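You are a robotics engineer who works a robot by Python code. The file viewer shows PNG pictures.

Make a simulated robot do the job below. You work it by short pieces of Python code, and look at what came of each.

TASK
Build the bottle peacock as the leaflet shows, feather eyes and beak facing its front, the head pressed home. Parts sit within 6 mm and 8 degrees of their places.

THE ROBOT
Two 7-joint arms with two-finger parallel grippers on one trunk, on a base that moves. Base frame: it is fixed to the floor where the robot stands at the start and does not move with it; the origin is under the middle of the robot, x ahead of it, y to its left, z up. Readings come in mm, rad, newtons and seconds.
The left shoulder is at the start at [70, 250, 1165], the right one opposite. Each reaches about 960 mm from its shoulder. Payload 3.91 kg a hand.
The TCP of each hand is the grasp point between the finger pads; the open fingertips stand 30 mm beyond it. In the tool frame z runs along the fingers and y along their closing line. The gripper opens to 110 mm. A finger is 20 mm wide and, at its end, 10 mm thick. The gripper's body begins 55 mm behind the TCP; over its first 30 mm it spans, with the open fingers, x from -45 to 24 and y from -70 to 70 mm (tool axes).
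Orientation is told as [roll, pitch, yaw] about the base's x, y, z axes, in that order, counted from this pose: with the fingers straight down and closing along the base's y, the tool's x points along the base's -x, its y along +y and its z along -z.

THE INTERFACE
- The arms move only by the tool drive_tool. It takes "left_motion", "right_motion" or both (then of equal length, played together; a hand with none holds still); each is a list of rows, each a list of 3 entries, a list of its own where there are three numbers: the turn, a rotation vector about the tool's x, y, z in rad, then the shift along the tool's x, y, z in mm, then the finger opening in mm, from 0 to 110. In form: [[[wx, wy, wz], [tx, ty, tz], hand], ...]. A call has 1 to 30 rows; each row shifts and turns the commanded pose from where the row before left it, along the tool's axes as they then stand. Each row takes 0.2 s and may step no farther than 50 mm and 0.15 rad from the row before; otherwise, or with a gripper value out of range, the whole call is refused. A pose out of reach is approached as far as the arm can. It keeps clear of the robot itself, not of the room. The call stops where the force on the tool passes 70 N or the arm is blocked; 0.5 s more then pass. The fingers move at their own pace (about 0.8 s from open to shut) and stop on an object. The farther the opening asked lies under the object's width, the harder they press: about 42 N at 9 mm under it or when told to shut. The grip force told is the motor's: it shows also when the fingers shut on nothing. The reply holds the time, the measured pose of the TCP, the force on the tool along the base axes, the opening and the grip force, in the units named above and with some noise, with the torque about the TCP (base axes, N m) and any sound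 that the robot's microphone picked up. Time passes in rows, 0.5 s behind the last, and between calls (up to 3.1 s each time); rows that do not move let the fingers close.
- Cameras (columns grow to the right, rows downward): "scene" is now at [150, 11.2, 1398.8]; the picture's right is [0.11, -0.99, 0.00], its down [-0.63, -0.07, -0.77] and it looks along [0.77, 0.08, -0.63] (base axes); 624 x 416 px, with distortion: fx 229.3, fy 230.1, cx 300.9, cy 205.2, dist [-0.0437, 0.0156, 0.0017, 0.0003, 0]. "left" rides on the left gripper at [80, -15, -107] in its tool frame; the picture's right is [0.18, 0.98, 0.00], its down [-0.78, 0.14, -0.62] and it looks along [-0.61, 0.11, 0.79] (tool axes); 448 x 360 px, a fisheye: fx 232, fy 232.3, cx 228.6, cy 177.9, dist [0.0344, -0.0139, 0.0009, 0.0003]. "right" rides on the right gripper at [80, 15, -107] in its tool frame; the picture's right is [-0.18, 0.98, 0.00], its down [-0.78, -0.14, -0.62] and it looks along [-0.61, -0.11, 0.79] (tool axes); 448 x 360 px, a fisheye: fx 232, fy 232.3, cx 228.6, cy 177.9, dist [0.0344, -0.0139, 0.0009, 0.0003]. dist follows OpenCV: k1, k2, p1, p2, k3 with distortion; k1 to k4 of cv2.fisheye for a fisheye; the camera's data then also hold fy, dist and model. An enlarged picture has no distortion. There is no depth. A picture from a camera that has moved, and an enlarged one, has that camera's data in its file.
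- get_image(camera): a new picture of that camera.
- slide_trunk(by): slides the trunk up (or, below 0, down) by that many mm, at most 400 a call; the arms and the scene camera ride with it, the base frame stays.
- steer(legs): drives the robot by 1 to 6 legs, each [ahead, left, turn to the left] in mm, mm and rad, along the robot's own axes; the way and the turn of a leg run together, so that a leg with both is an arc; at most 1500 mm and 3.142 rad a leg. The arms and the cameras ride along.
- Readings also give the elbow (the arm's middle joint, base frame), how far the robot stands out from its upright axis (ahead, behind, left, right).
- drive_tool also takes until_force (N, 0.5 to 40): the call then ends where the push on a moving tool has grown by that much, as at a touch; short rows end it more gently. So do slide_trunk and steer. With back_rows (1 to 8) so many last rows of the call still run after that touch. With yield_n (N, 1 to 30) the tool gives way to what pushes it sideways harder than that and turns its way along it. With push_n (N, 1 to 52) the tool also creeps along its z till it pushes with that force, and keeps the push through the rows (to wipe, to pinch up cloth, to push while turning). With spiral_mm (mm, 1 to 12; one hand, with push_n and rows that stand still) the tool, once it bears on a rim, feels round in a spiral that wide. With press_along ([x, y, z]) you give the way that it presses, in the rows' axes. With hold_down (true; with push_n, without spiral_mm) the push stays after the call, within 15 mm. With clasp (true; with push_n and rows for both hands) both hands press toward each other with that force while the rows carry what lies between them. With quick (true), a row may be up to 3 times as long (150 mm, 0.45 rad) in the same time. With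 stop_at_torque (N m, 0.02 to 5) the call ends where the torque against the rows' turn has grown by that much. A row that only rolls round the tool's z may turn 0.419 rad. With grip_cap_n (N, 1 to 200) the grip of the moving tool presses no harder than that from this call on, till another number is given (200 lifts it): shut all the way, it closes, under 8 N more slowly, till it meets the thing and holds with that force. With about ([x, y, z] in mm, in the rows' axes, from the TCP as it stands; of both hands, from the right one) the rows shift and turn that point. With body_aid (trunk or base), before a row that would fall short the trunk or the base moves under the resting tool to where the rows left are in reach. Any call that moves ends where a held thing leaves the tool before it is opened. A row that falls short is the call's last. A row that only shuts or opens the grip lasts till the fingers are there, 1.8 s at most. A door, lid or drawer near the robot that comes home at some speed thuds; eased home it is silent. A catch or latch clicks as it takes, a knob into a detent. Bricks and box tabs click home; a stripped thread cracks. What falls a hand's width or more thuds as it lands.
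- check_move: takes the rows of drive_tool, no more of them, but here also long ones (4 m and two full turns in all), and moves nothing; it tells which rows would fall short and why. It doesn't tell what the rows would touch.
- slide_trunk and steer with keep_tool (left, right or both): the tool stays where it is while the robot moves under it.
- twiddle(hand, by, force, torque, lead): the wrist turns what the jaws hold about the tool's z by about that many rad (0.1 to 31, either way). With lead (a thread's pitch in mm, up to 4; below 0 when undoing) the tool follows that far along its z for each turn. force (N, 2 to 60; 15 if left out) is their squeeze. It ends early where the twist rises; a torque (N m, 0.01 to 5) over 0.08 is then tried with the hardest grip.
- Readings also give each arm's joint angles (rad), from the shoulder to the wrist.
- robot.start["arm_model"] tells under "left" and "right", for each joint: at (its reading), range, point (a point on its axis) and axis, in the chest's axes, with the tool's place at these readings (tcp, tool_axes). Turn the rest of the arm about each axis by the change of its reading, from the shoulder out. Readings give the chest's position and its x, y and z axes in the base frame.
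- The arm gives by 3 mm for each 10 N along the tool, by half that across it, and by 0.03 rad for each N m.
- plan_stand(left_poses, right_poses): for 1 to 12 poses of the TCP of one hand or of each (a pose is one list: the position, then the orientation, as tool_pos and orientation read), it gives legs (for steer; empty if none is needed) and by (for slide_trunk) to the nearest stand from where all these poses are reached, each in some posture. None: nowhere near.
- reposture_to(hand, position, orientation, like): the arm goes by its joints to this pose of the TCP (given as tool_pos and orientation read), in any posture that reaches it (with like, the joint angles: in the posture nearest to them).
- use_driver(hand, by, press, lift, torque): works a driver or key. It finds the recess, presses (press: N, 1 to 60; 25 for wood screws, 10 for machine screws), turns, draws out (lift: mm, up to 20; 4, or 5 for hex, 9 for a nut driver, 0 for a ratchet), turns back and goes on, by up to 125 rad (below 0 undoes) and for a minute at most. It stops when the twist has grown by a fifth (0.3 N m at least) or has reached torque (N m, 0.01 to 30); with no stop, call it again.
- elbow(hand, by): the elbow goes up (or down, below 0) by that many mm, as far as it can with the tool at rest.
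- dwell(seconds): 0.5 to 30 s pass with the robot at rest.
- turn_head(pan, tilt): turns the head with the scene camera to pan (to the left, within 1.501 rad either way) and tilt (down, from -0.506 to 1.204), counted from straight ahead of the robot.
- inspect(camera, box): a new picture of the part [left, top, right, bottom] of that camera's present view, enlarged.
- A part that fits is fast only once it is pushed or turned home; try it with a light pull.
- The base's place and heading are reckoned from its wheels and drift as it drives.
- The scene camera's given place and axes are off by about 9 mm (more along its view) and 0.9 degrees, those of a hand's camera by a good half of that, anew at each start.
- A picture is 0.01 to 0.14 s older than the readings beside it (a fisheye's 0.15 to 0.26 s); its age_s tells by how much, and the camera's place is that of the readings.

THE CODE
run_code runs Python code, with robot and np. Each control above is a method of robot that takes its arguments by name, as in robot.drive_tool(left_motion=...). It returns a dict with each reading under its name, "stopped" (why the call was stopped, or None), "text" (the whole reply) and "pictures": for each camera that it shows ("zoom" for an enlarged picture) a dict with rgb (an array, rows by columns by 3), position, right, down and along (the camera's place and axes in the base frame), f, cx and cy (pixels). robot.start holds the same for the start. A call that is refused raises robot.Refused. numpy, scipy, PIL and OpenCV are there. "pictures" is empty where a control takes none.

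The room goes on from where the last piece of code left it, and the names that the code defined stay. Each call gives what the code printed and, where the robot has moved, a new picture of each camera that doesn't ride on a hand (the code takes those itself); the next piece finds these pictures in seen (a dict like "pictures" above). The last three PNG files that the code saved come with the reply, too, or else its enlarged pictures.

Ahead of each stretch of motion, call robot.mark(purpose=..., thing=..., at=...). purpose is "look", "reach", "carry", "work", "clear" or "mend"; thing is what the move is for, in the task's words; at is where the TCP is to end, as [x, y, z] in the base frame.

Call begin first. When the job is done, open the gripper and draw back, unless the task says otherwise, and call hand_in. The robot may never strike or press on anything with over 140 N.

Request:
begin()

```text
The code runs in /workdir/runs/start0.
time: 0.0
left_tool_pos: [469.5, 271.5, 1144.3]
left_orientation: [0.0, 0.0, -0.001]
left_ft_force: [0.6, 0.0, 0.5]
left_torque: [0.03, 0.0, 0.0]
left_width: 110.0
left_grip_force: 0.1
left_joint angles: [1.562, 0.958, -1.061, 2.063, 1.819, -2.011, 1.159]
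left_elbow: [313.5, 563.5, 1170.0]
right_tool_pos: [402.2, -134.9, 1125.4]
right_orientation: [0.001, 0.002, -0.001]
right_ft_force: [-0.2, -1.0, 0.6]
right_torque: [0.0, 0.04, 0.01]
right_width: 110.1
right_grip_force: 0.0
right_joint angles: [1.539, 0.634, -1.054, 2.222, -1.276, 1.977, -1.499]
right_elbow: [402.7, -472.3, 1164.5]
trunk travel left (down, up): [-600.0, 340.0]
robot x, y, heading: [-4.2, 0.3, -0.003]
stands out: [522.0, 290.0, 650.0, 554.0]
chest position: [5.3, 1.2, 1164.6]
chest axes: [[1.0, 0.0, -0.0036], [0.0, 1.0, -0.0005], [0.0036, 0.0005, 1.0]]
head pan, tilt: [0.11, 0.681]
at 0 s; pictures: scene
```

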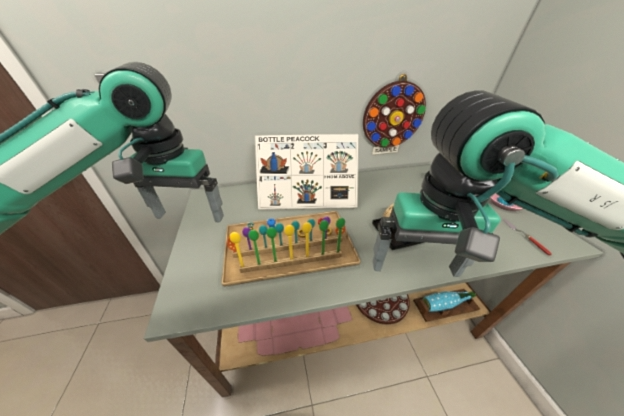

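```python
print(robot.start.keys())
print({k:v for k,v in robot.start['pictures']['scene'].items() if k!='rgb'})
a=robot.inspect(camera='scene',box=[250,128,364,214])
b=robot.inspect(camera='scene',box=[214,200,370,296])
c=robot.inspect(camera='scene',box=[360,170,560,290])
print(a['text'])
print({k:v for k,v in a['pictures']['zoom'].items() if k!='rgb'}, a['pictures']['zoom']['rgb'].shape)
```

```text
dict_keys(['stopped', 'text', 'time', 'left_tool_pos', 'left_orientation', 'left_ft_force', 'left_torque', 'left_width', 'left_grip_force', 'left_joint angles', 'left_elbow', 'right_tool_pos', 'right_orientation', 'right_ft_force', 'right_torque', 'right_width', 'right_grip_force', 'right_joint angles', 'right_elbow', 'trunk travel left (down, up)', 'robot x, y, heading', 'stands out', 'chest position', 'chest axes', 'head pan, tilt', 'pictures', 'arm_model'])
{'position': array([ 150. ,   11.2, 1398.8]), 'right': array([ 1.097e-01, -9.940e-01,  1.000e-04]), 'down': array([-0.6286, -0.0695, -0.7746]), 'along': array([ 0.77  ,  0.0849, -0.6324]), 'f': 229.3, 'cx': 300.9, 'cy': 205.2, 'fy': 230.1, 'dist': array([-0.0437,  0.0156,  0.0017,  0.0003,  0.    ]), 'model': 'radial', 'age_s': 0.056}
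4.79 times; it has an f, cx and cy of its own
{'position': array([ 150. ,   11.2, 1398.8]), 'right': array([ 1.097e-01, -9.940e-01,  1.000e-04]), 'down': array([-0.6286, -0.0695, -0.7746]), 'along': array([ 0.77  ,  0.0849, -0.6324]), 'f': 1097.6, 'cx': 282.5, 'cy': 371.7, 'age_s': 0.056} (414, 624, 3)
at 0 s; pictures: 002_zoom.png, 003_zoom.png, 004_zoom.png
```

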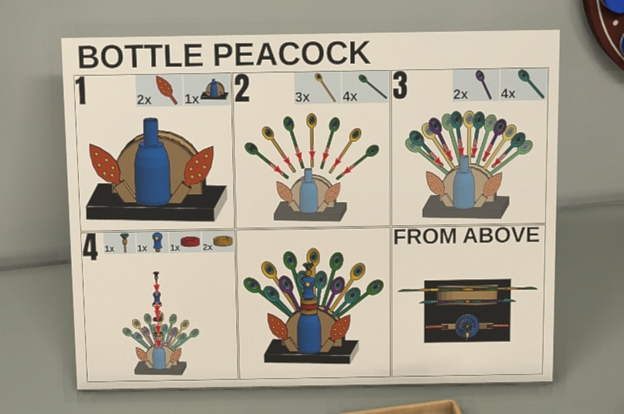

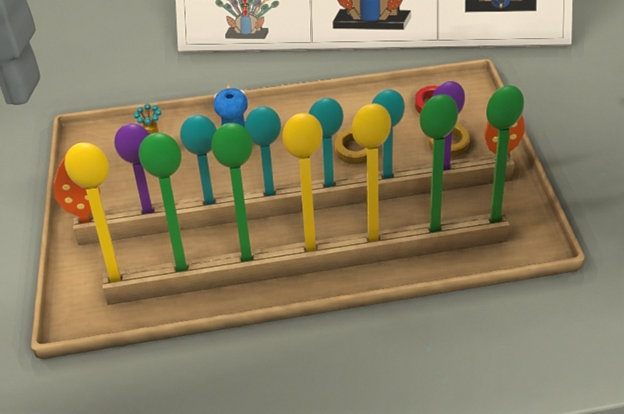

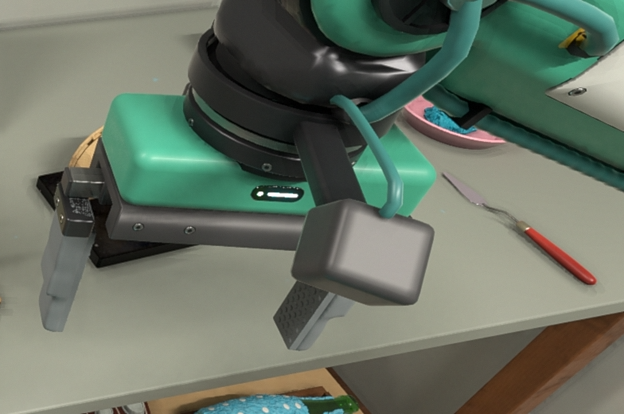

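```python
from PIL import Image
import cv2
def save(pic,name,scale=1):
    im=Image.fromarray(pic['rgb'] if isinstance(pic,dict) else pic)
    if scale!=1: im=im.resize((int(im.width*scale),int(im.height*scale)),Image.LANCZOS)
    im.save(name)
def zoom(cam,box):
    return robot.inspect(camera=cam,box=box)['pictures']['zoom']
ps=[zoom('scene',b) for b in ([256,140,326,178],[290,138,360,178],[256,172,326,212],[290,172,360,212])]
for p in ps: print(p['rgb'].shape,p['f'])
save(np.vstack([ps[0]['rgb'],ps[1]['rgb']]),'a.png',1.6)
save(np.vstack([ps[2]['rgb'],ps[3]['rgb']]),'b.png',1.6)
L=robot.get_image(camera='left')['pictures']['left']; R=robot.get_image(camera='right')['pictures']['right']
save(np.hstack([L['rgb'],R['rgb']]),'c.png',1.6)
print({k:v for k,v in R.items() if k!='rgb'})
```

```text
(414, 624, 3) 2032.7
(414, 624, 3) 2030.2
(414, 624, 3) 2040.0
(414, 624, 3) 2037.6
{'position': array([ 322.3, -119.3, 1231.7]), 'right': array([ 1.777e-01,  9.841e-01, -9.000e-04]), 'down': array([ 0.7763, -0.1396,  0.6147]), 'along': array([ 0.6049, -0.1099, -0.7887]), 'f': 232.0, 'cx': 228.6, 'cy': 177.9, 'fy': 232.3, 'dist': array([ 0.0344, -0.0139,  0.0009,  0.0003]), 'model': 'fisheye', 'age_s': 0.207}
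at 0 s; pictures: a.png, b.png, c.png
```

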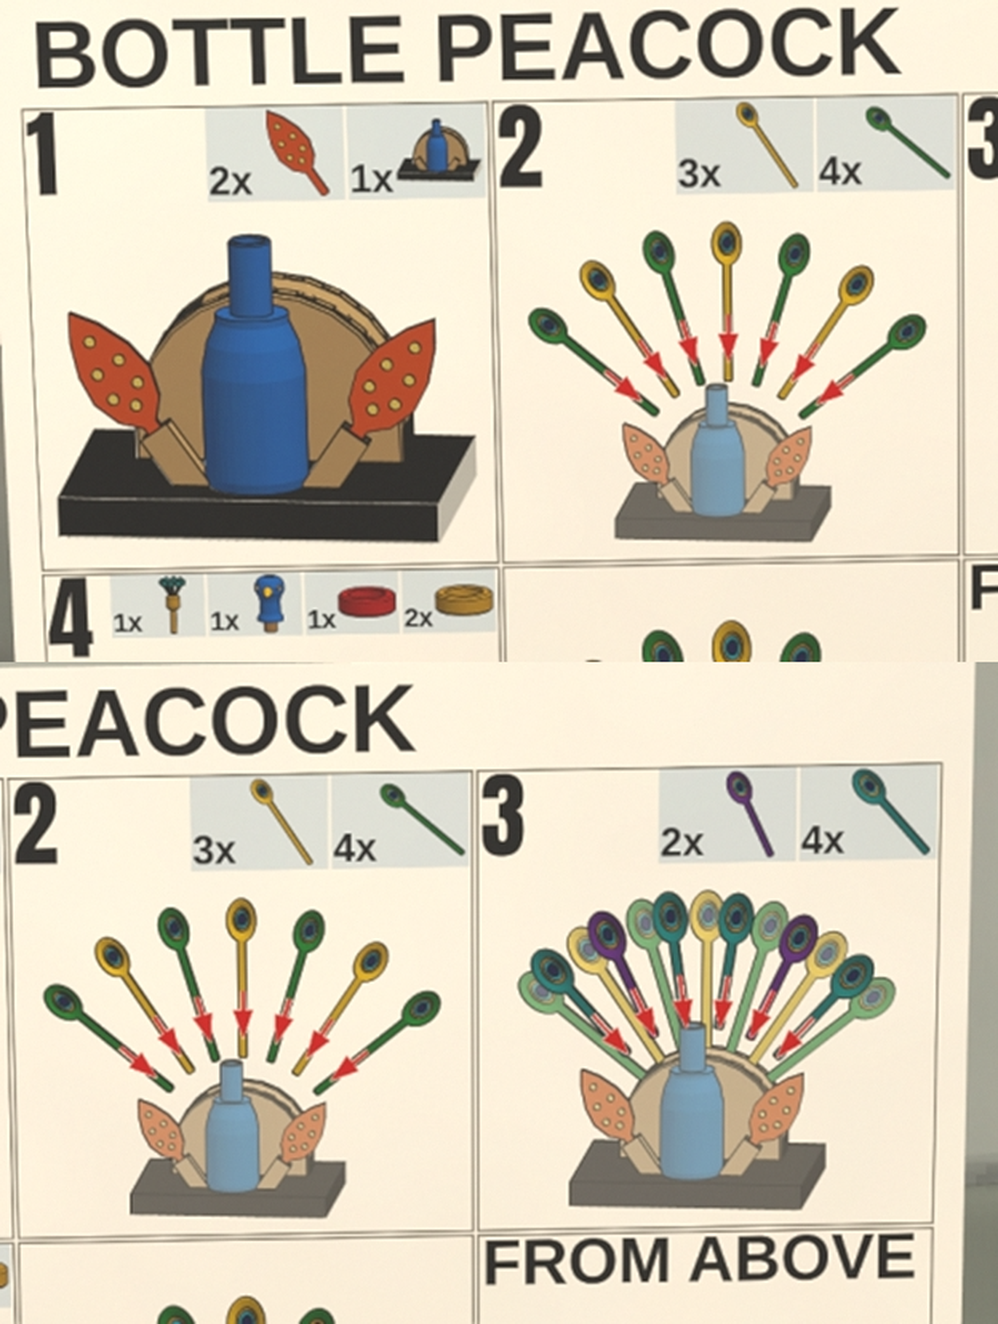

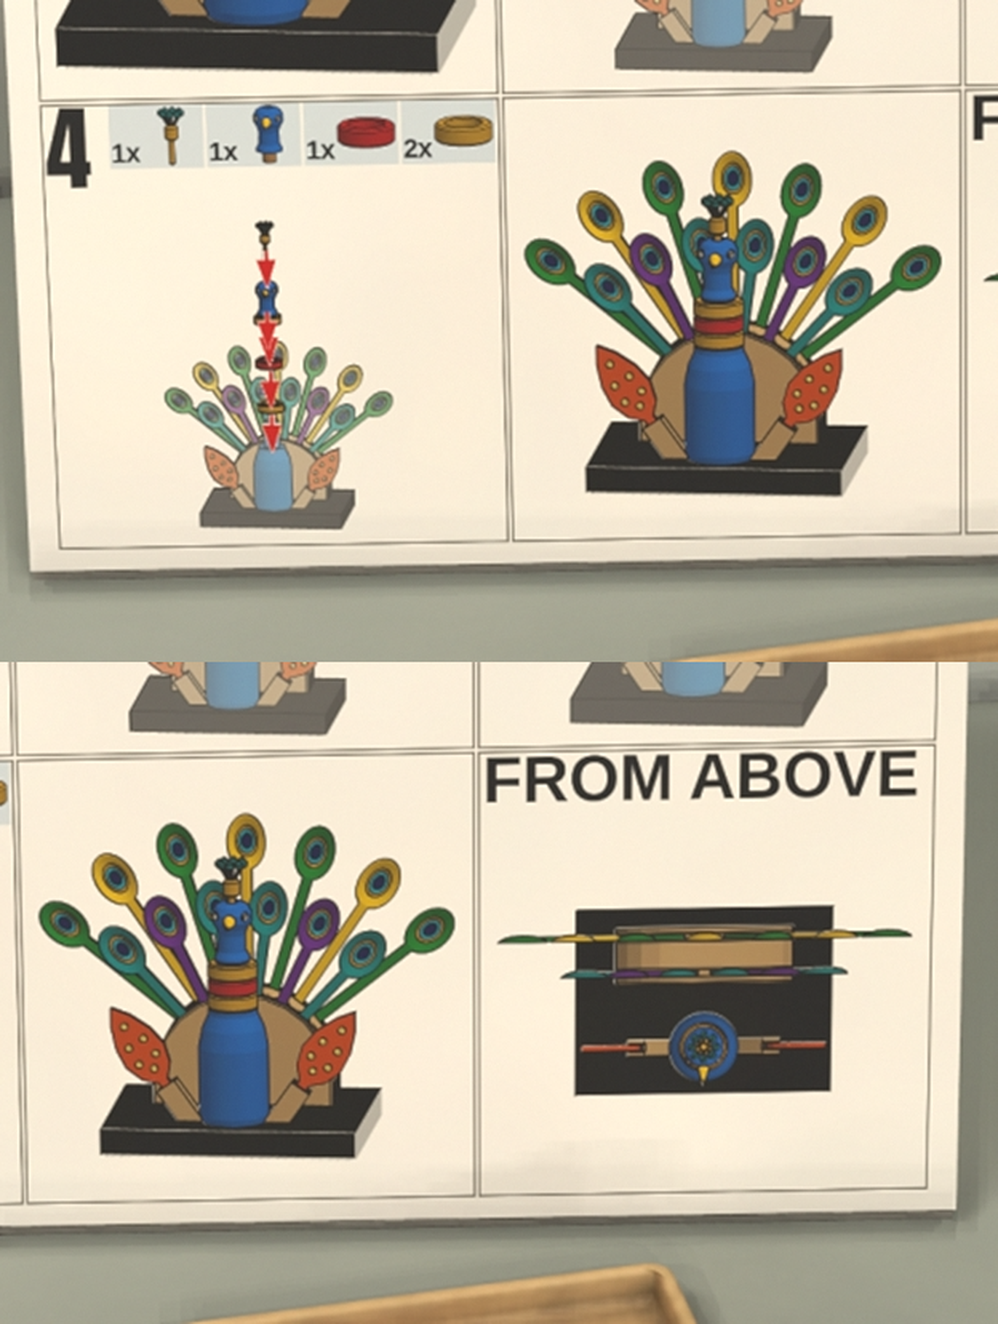

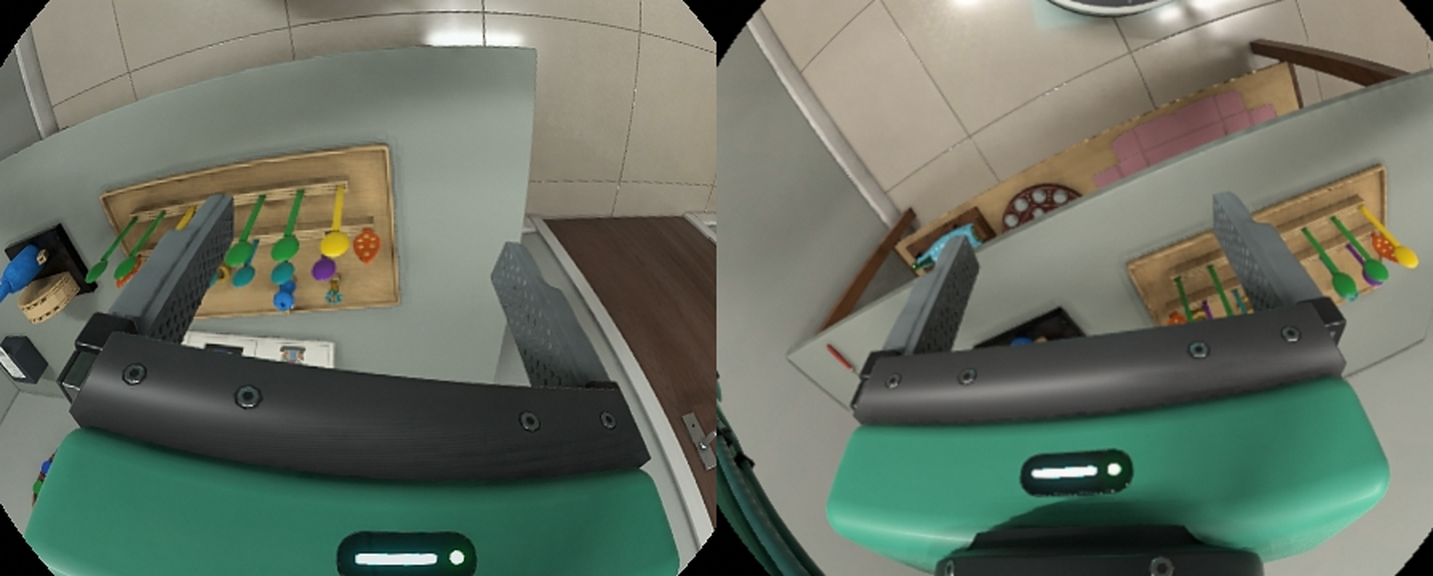

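```python
L0=L;R0=R;S0=robot.start['pictures']['scene']
z1=zoom('left',[0,130,75,210]); z2=zoom('left',[150,100,255,200]); z3=zoom('left',[50,110,160,200])
for z in (z1,z2,z3): print({k:v for k,v in z.items() if k!='rgb'},z['rgb'].shape)
save(z1,'a.png',2);save(z2,'b.png',2);save(z3,'c.png',2)
print(robot.start['arm_model'])
```

```text
{'position': array([ 388.9,  256.7, 1251.2]), 'right': array([-0.1774,  0.9841, -0.0011]), 'down': array([0.7754, 0.1405, 0.6157]), 'along': array([ 0.6062,  0.1083, -0.788 ]), 'f': 630.9, 'cx': 931.7, 'cy': 256.8, 'age_s': 0.224} (448, 448, 3)
{'position': array([ 388.9,  256.7, 1251.2]), 'right': array([-0.1774,  0.9841, -0.0011]), 'down': array([0.7754, 0.1405, 0.6157]), 'along': array([ 0.6062,  0.1083, -0.788 ]), 'f': 929.5, 'cx': 338.0, 'cy': 345.3, 'age_s': 0.224} (448, 448, 3)
{'position': array([ 388.9,  256.7, 1251.2]), 'right': array([-0.1774,  0.9841, -0.0011]), 'down': array([0.7754, 0.1405, 0.6157]), 'along': array([ 0.6062,  0.1083, -0.788 ]), 'f': 662.0, 'cx': 649.5, 'cy': 308.2, 'age_s': 0.224} (448, 448, 3)
{'left': {'at': [1.56259, 0.95871, -1.06099, 2.06368, 1.81881, -2.01027, 1.1589], 'range': [[-1.15192, 2.96706], [-0.40143, 2.56563], [-2.56563, 2.56563], [0.03491, 2.51327], [-2.86234, 2.86234], [-2.00713, 2.00713], [-3.00197, 3.00197]], 'point': [[65.8, 173.8, 0.7], [65.8, 249.4, 0.7], [134.8, 347.6, 0.4], [310.0, 566.8, 9.5], [369.5, 478.2, 64.7], [459.9, 269.6, 172.4], [460.2, 269.6, 117.4]], 'axis': [[0.0, -1.0, -0.0005], [0.0046, -0.0005, 1.0], [-0.5746, -0.8184, 0.0022], [0.3955, -0.28, -0.8747], [-0.3595, 0.8292, -0.428], [-0.9164, -0.4002, -0.0057], [-0.0063, 0.0002, 1.0]], 'slides': [False, False, False, False, False, False, False], 'tcp': [461.1, 269.6, -17.6], 'tool_axes': [[-1.0, 0.0002, -0.0063], [0.0002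, 1.0, -0.0002], [0.0063, -0.0002, -1.0]]}, 'right': {'at': [1.54025, 0.63425, -1.05366, 2.22146, -1.27514, 1.97781, -1.50011], 'range': [[-1.15192, 2.96706], [-0.40143, 2.56563], [-2.56563, 2.56563], [0.03491, 2.51327], [-2.86234, 2.86234], [-2.00713, 2.00713], [-3.00197, 3.00197]], 'point': [[65.8, -175.0, 0.5], [65.8, -250.6, 0.4], [162.5, -321.7, -2.2], [398.5, -473.6, 1.2], [409.7, -366.1, 53.6], [392.8, -135.7, 153.1], [393.1, -135.7, 98.1]], 'axis': [[0.0, -1.0, -0.0005], [-0.027, 0.0005, -0.9996], [0.8053, -0.5925, -0.0221], [-0.2693, -0.3987, 0.8767], [-0.0674, 0.9159, 0.3958], [-0.9975, -0.0707, -0.0062], [0.0062, 0.0003, -1.0]], 'slides': [False, False, False, False, False, False, False], 'tcp': [394.0, -135.6, -36.9], 'tool_axes': [[-1.0, 0.0, -0.0062], [0.0, 1.0, 0.0003], [0.0062, 0.0003, -1.0]]}}
at 0 s; pictures: a.png, b.png, c.png
```

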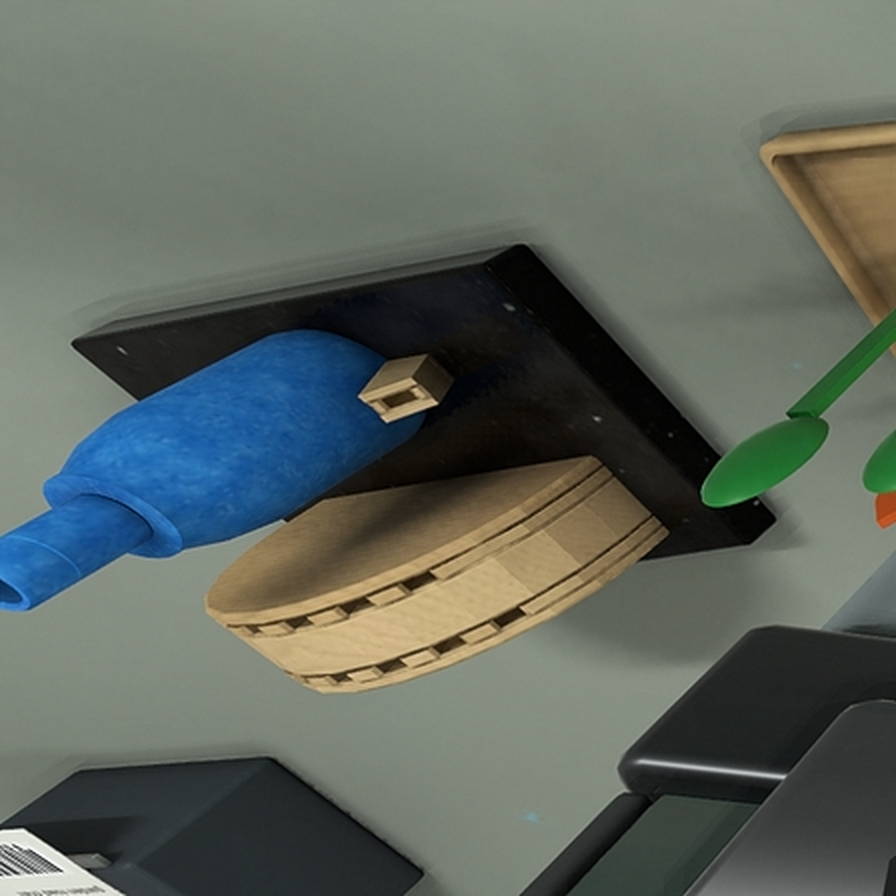

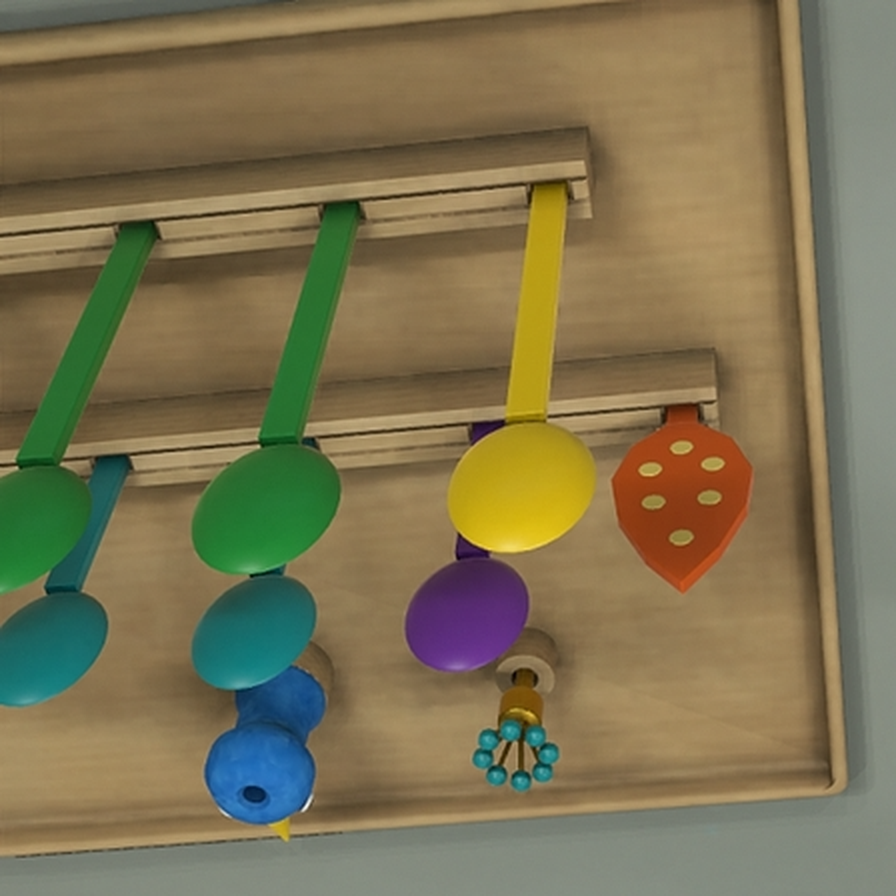

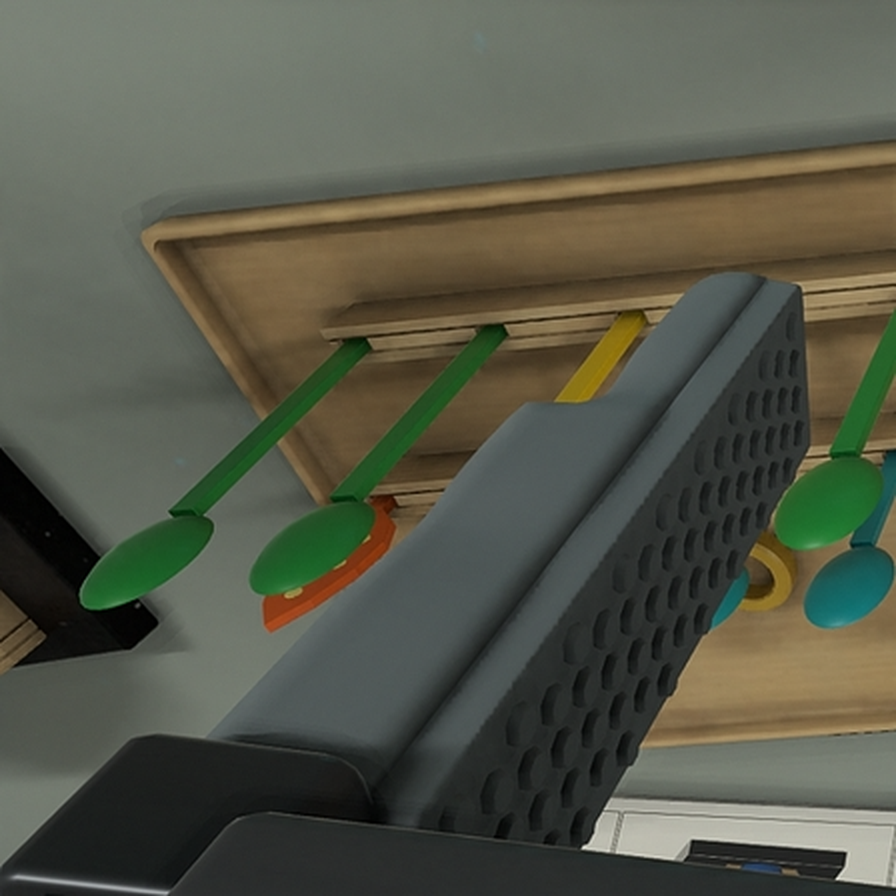

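```python
t1=zoom('scene',[218,212,294,290]); t2=zoom('scene',[290,205,366,275]); t3=zoom('scene',[222,212,285,255])
for z in (t1,t2,t3): print({k:v for k,v in z.items() if k!='rgb'},z['rgb'].shape)
save(t1,'a.png',2);save(t2,'b.png',2);save(t3,'c.png',2)
```

```text
{'position': array([ 150. ,   11.2, 1398.8]), 'right': array([ 1.097e-01, -9.940e-01,  1.000e-04]), 'down': array([-0.6286, -0.0695, -0.7746]), 'along': array([ 0.77  ,  0.0849, -0.6324]), 'f': 1210.0, 'cx': 551.2, 'cy': -35.8, 'age_s': 0.056} (414, 624, 3)
{'position': array([ 150. ,   11.2, 1398.8]), 'right': array([ 1.097e-01, -9.940e-01,  1.000e-04]), 'down': array([-0.6286, -0.0695, -0.7746]), 'along': array([ 0.77  ,  0.0849, -0.6324]), 'f': 1353.1, 'cx': 150.9, 'cy': 1.4, 'age_s': 0.056} (414, 624, 3)
{'position': array([ 150. ,   11.2, 1398.8]), 'right': array([ 1.097e-01, -9.940e-01,  1.000e-04]), 'down': array([-0.6286, -0.0695, -0.7746]), 'along': array([ 0.77  ,  0.0849, -0.6324]), 'f': 2203.7, 'cx': 770.1, 'cy': -65.1, 'age_s': 0.056} (414, 624, 3)
at 0 s; pictures: a.png, b.png, c.png
```

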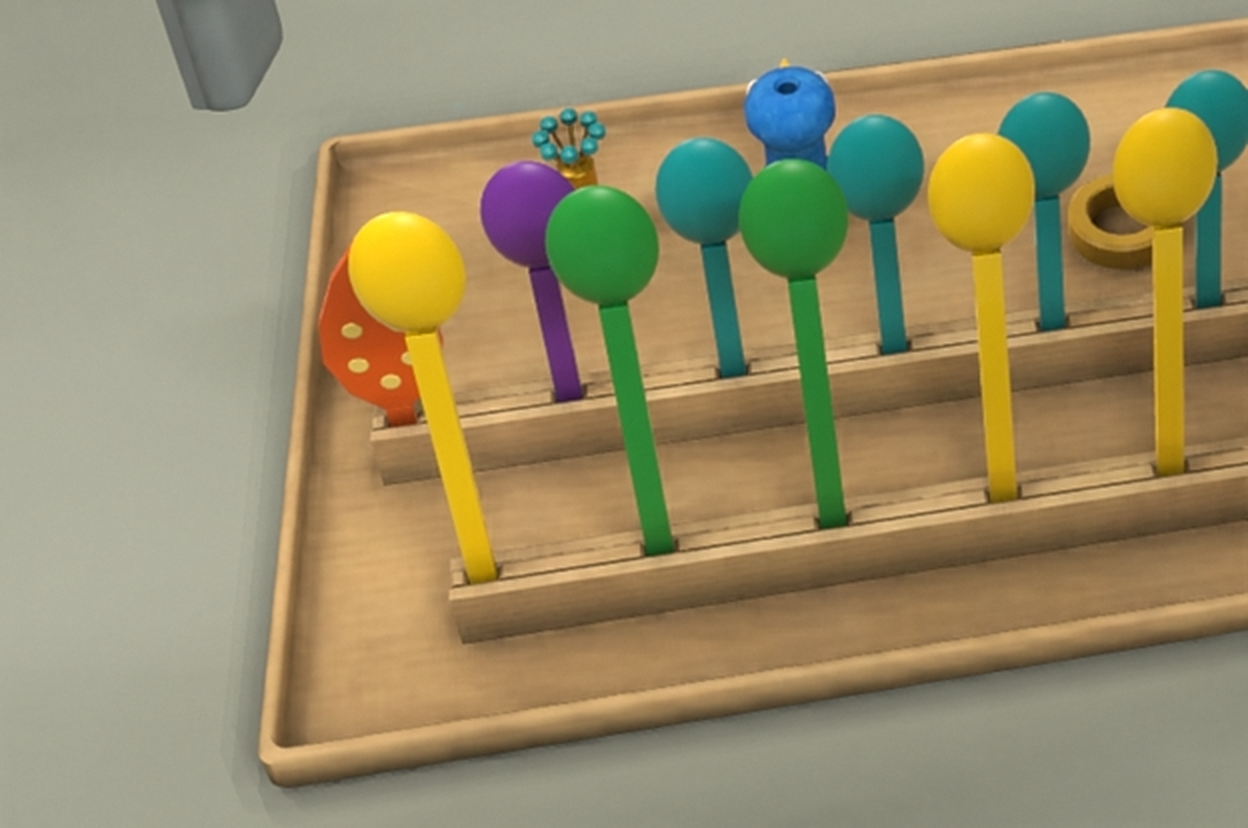

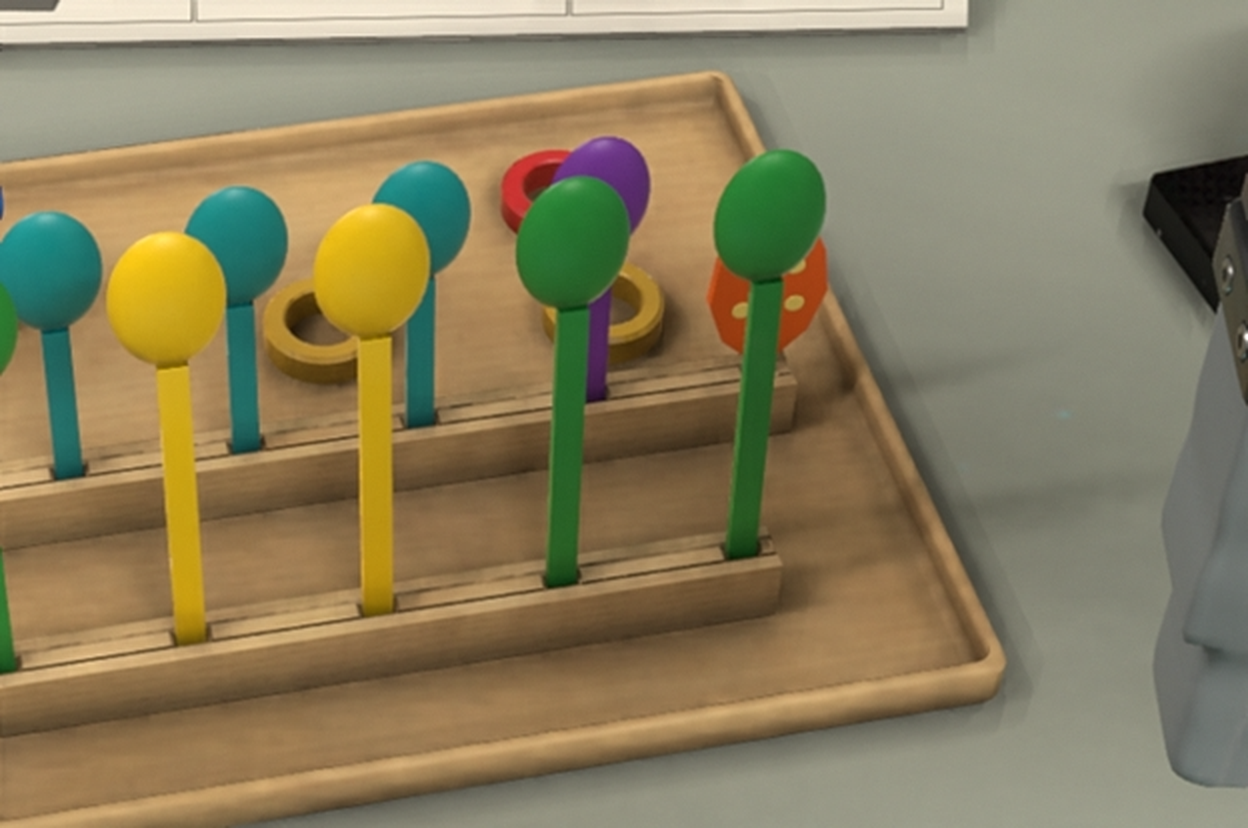

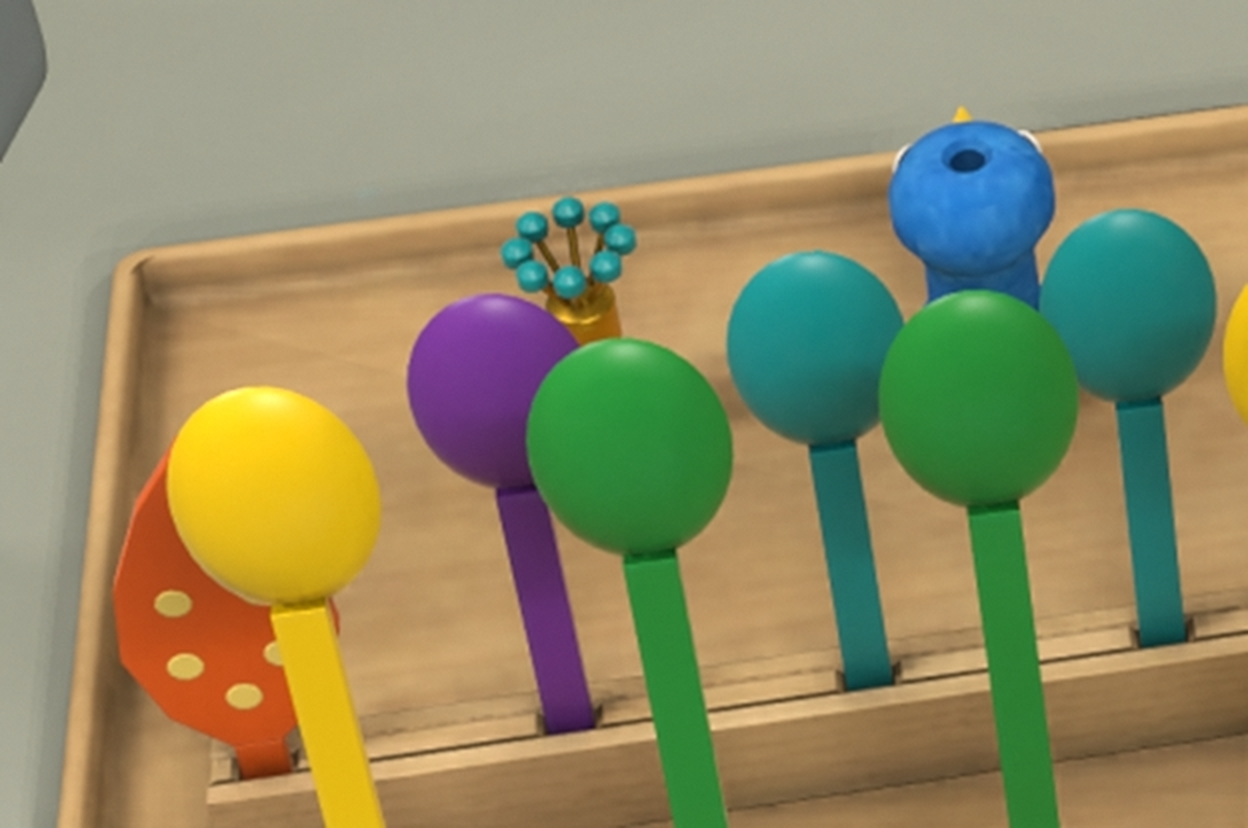

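```python
from scipy.spatial.transform import Rotation as Rot
from scipy.optimize import least_squares
np.set_printoptions(precision=2,suppress=True,linewidth=160)
def ray(p,u,v,s=1):
    # s: display scale
    if s!=1: u=(u+0.5)/s-0.5; v=(v+0.5)/s-0.5
    x=(u-p['cx'])/p['f']; y=(v-p['cy'])/p.get('fy',p['f'])
    m=p.get('model')
    if m=='radial':
        x,y=cv2.undistortPoints(np.array([[[x,y]]]),np.eye(3),np.array(p['dist']))[0,0]
    elif m=='fisheye':
        x,y=cv2.fisheye.undistortPoints(np.array([[[x,y]]]),np.eye(3),np.array(p['dist']))[0,0]
    d=x*p['right']+y*p['down']+p['along']
    return np.array(p['position'],float),d/np.linalg.norm(d)
def tri(*rs):
    A=np.zeros((3,3));b=np.zeros(3)
    for o,d in rs:
        M=np.eye(3)-np.outer(d,d);A+=M;b+=M@o
    X=np.linalg.solve(A,b)
    return X,[round(float(np.linalg.norm(np.cross(X-o,d))),1) for o,d in rs]
def onz(r,z):
    o,d=r; return o+d*(z-o[2])/d[2]
def proj(p,X):
    X=np.atleast_2d(X)-p['position']
    c=np.stack([X@p['right'],X@p['down'],X@p['along']],1)
    m=p.get('model')
    K=np.array([[p['f'],0,p['cx']],[0,p.get('fy',p['f']),p['cy']],[0,0,1]])
    if m=='radial': return cv2.projectPoints(c,np.zeros(3),np.zeros(3),K,np.array(p['dist']))[0][:,0]
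    if m=='fisheye': return cv2.fisheye.projectPoints(c[None],np.zeros(3),np.zeros(3),K,np.array(p['dist']))[0][0]
    return np.stack([p['f']*c[:,0]/c[:,2]+p['cx'],p['f']*c[:,1]/c[:,2]+p['cy']],1)
pairs={'Y1slot':((t1,482,580),(z2,548,183)),'G2slot':((t1,659,553),(z2,343,203)),'G3slot':((t1,832,526),(z2,138,223)),
'Y1neck':((t1,422,334),(z2,527,418)),'G2neck':((t1,613,306),(z2,280,440)),
'headhole':((t1,787,88),(z2,254,794)),'beak':((t1,784,60),(z2,287,840)),'crestfront':((t1,569,156),(z2,510,730)),'crestback':((t1,569,117),(z2,520,781)),
'traycornerBL':((t1,326,143),(z2,843,788)),'wingslot':((t1,402,424),(z2,683,406)),
'G7slot':((t2,741,557),(z3,352,338)),'G6slot':((t2,562,585),(z3,488,325)),'G7neck':((t2,766,281),(z3,187,513)),
'trayFR':((t2,998,660),(z3,148,236)),'baseBLtop':((t2,1153,175),(z1,745,541)),'baseBLbot':((t2,1144,212),(z1,775,516))}
for k,v in pairs.items(): print(k,*tri(*[ray(p,u,w,2) for p,u,w in v]))
```

```text
Y1slot [600.92 259.96 743.16] [4.3, 4.3]
G2slot [613.37 203.78 750.21] [4.9, 4.9]
G3slot [625.1  148.69 758.1 ] [5.6, 5.6]
Y1neck [613.   263.37 851.07] [6.4, 6.4]
G2neck [621.87 206.06 862.19] [7.3, 7.3]
headhole [788.81 195.19 800.43] [9.4, 9.4]
beak [821.   204.62 784.87] [9.9, 9.9]
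crestfront [767.72 273.3  777.29] [9.3, 9.3]
crestback [787.62 279.06 778.13] [9.6, 9.6]
traycornerBL [836.66 406.52 701.75] [8.7, 8.7]
wingslot [670.48 312.27 731.01] [5.3, 5.3]
G7slot [676.21 -62.12 777.2 ] [6.5, 6.5]
G6slot [662.79 -10.8  774.13] [6.6, 6.6]
G7neck [684.18 -57.69 884.31] [7.6, 7.6]
trayFR [ 653.69 -135.43  766.54] [5.0, 5.0]
baseBLtop [ 855.71 -202.36  778.71] [6.7, 6.7]
baseBLbot [ 858.71 -203.79  757.39] [5.7, 5.7]
at 0 s; pictures: none, as the robot has not moved
```

```python
f1=zoom('scene',[135,175,235,235]); f2=zoom('scene',[365,225,475,285])
save(f1,'a.png',2);save(f2,'b.png',2)
r1=zoom('right',[345,95,448,190])
save(r1,'c.png',2)
```

```text
at 0 s; pictures: a.png, b.png, c.png
```

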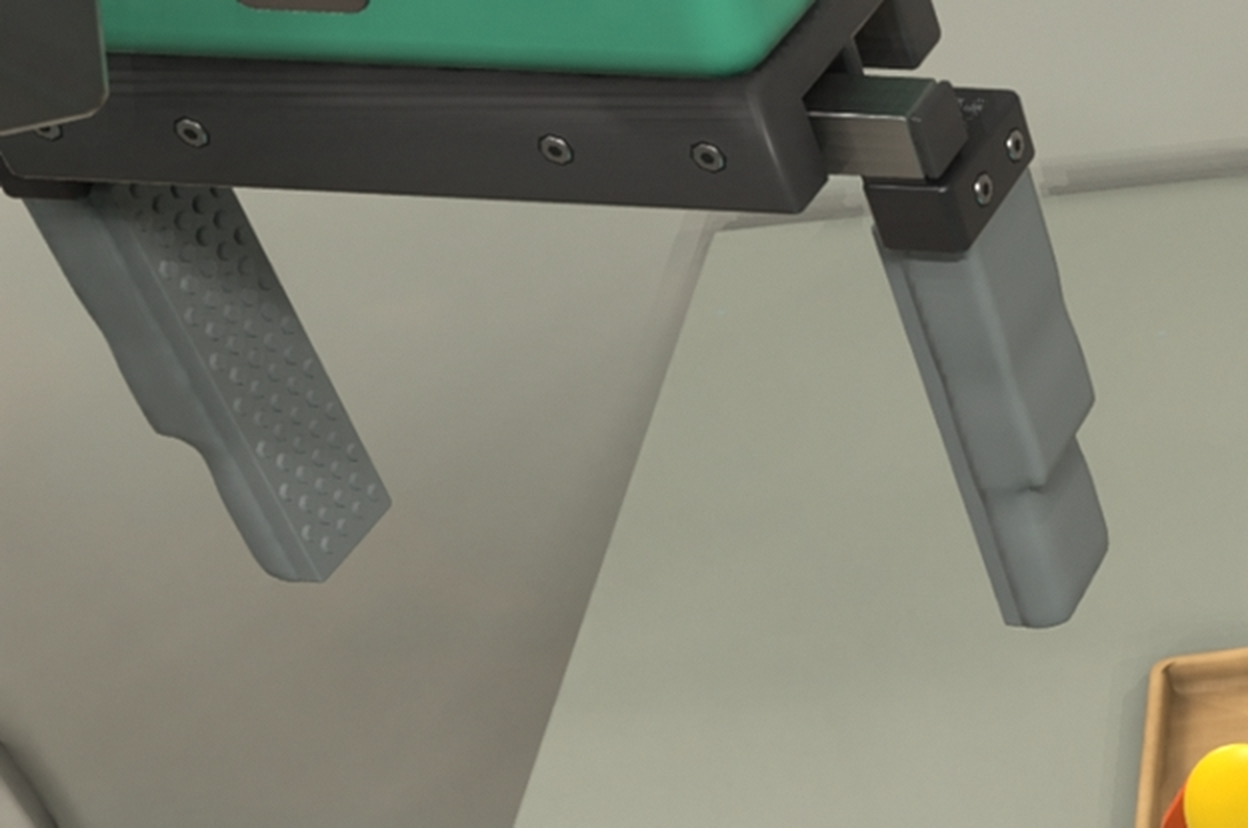

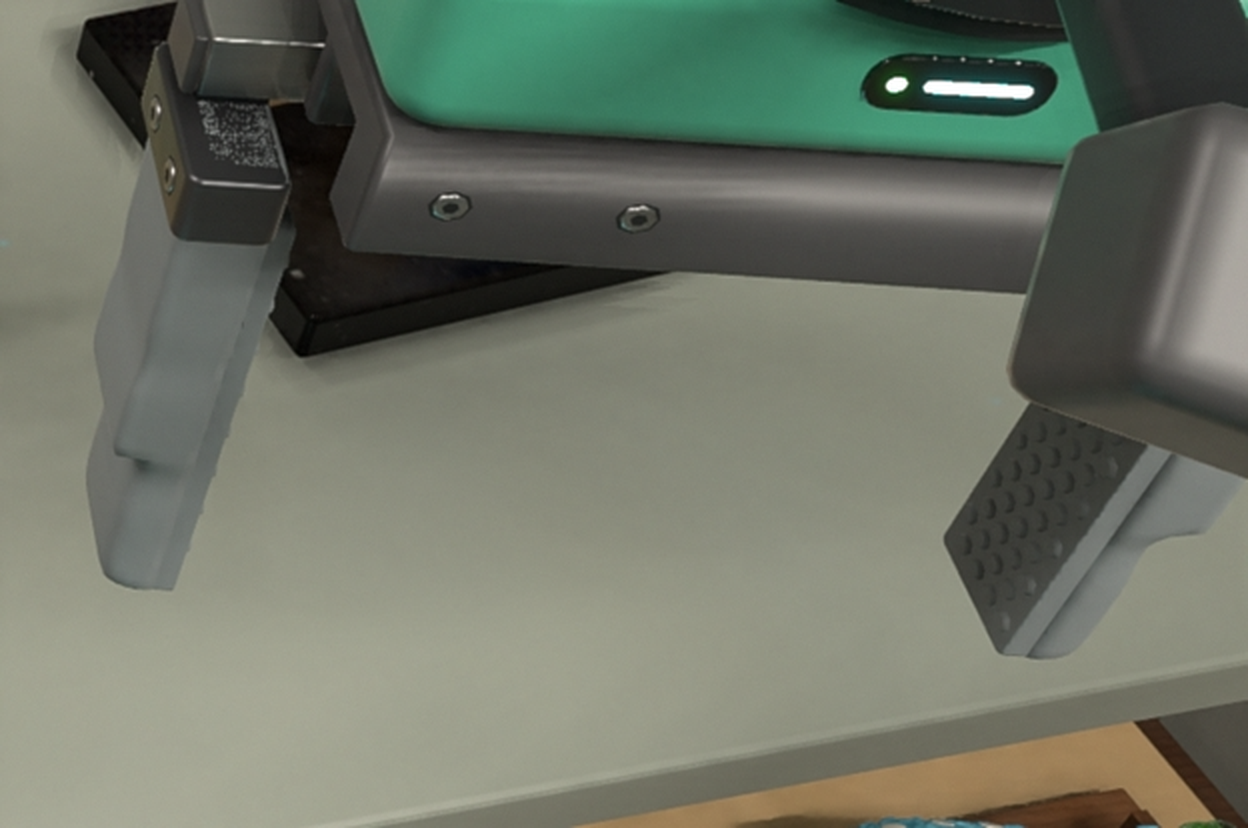

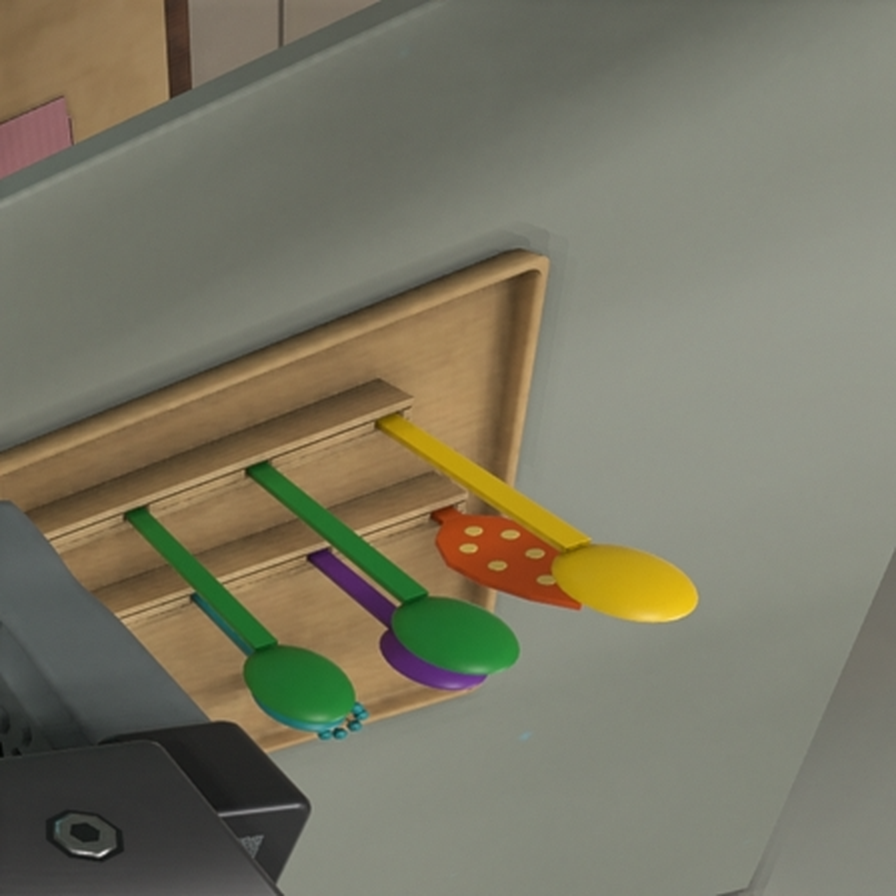

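```python
hl=[zoom('left',b) for b in ([100,105,170,175],[290,135,360,205],[70,200,170,280],[310,225,400,300])]
hr=[zoom('right',b) for b in ([125,125,195,195],[285,105,355,175],[90,200,170,270],[285,180,375,250])]
def grid(ps,n=2):
    ims=[p['rgb'] if isinstance(p,dict) else p for p in ps]
    while len(ims)%n: ims.append(ims[0]*0)
    return np.vstack([np.hstack(ims[i:i+n]) for i in range(0,len(ims),n)])
print([p['rgb'].shape for p in hl+hr])
save(grid(hl),'a.png');save(grid(hr),'b.png')
```

```text
[(448, 448, 3), (448, 448, 3), (448, 448, 3), (448, 448, 3), (448, 448, 3), (448, 448, 3), (448, 448, 3), (448, 448, 3)]
at 0 s; pictures: a.png, b.png
```

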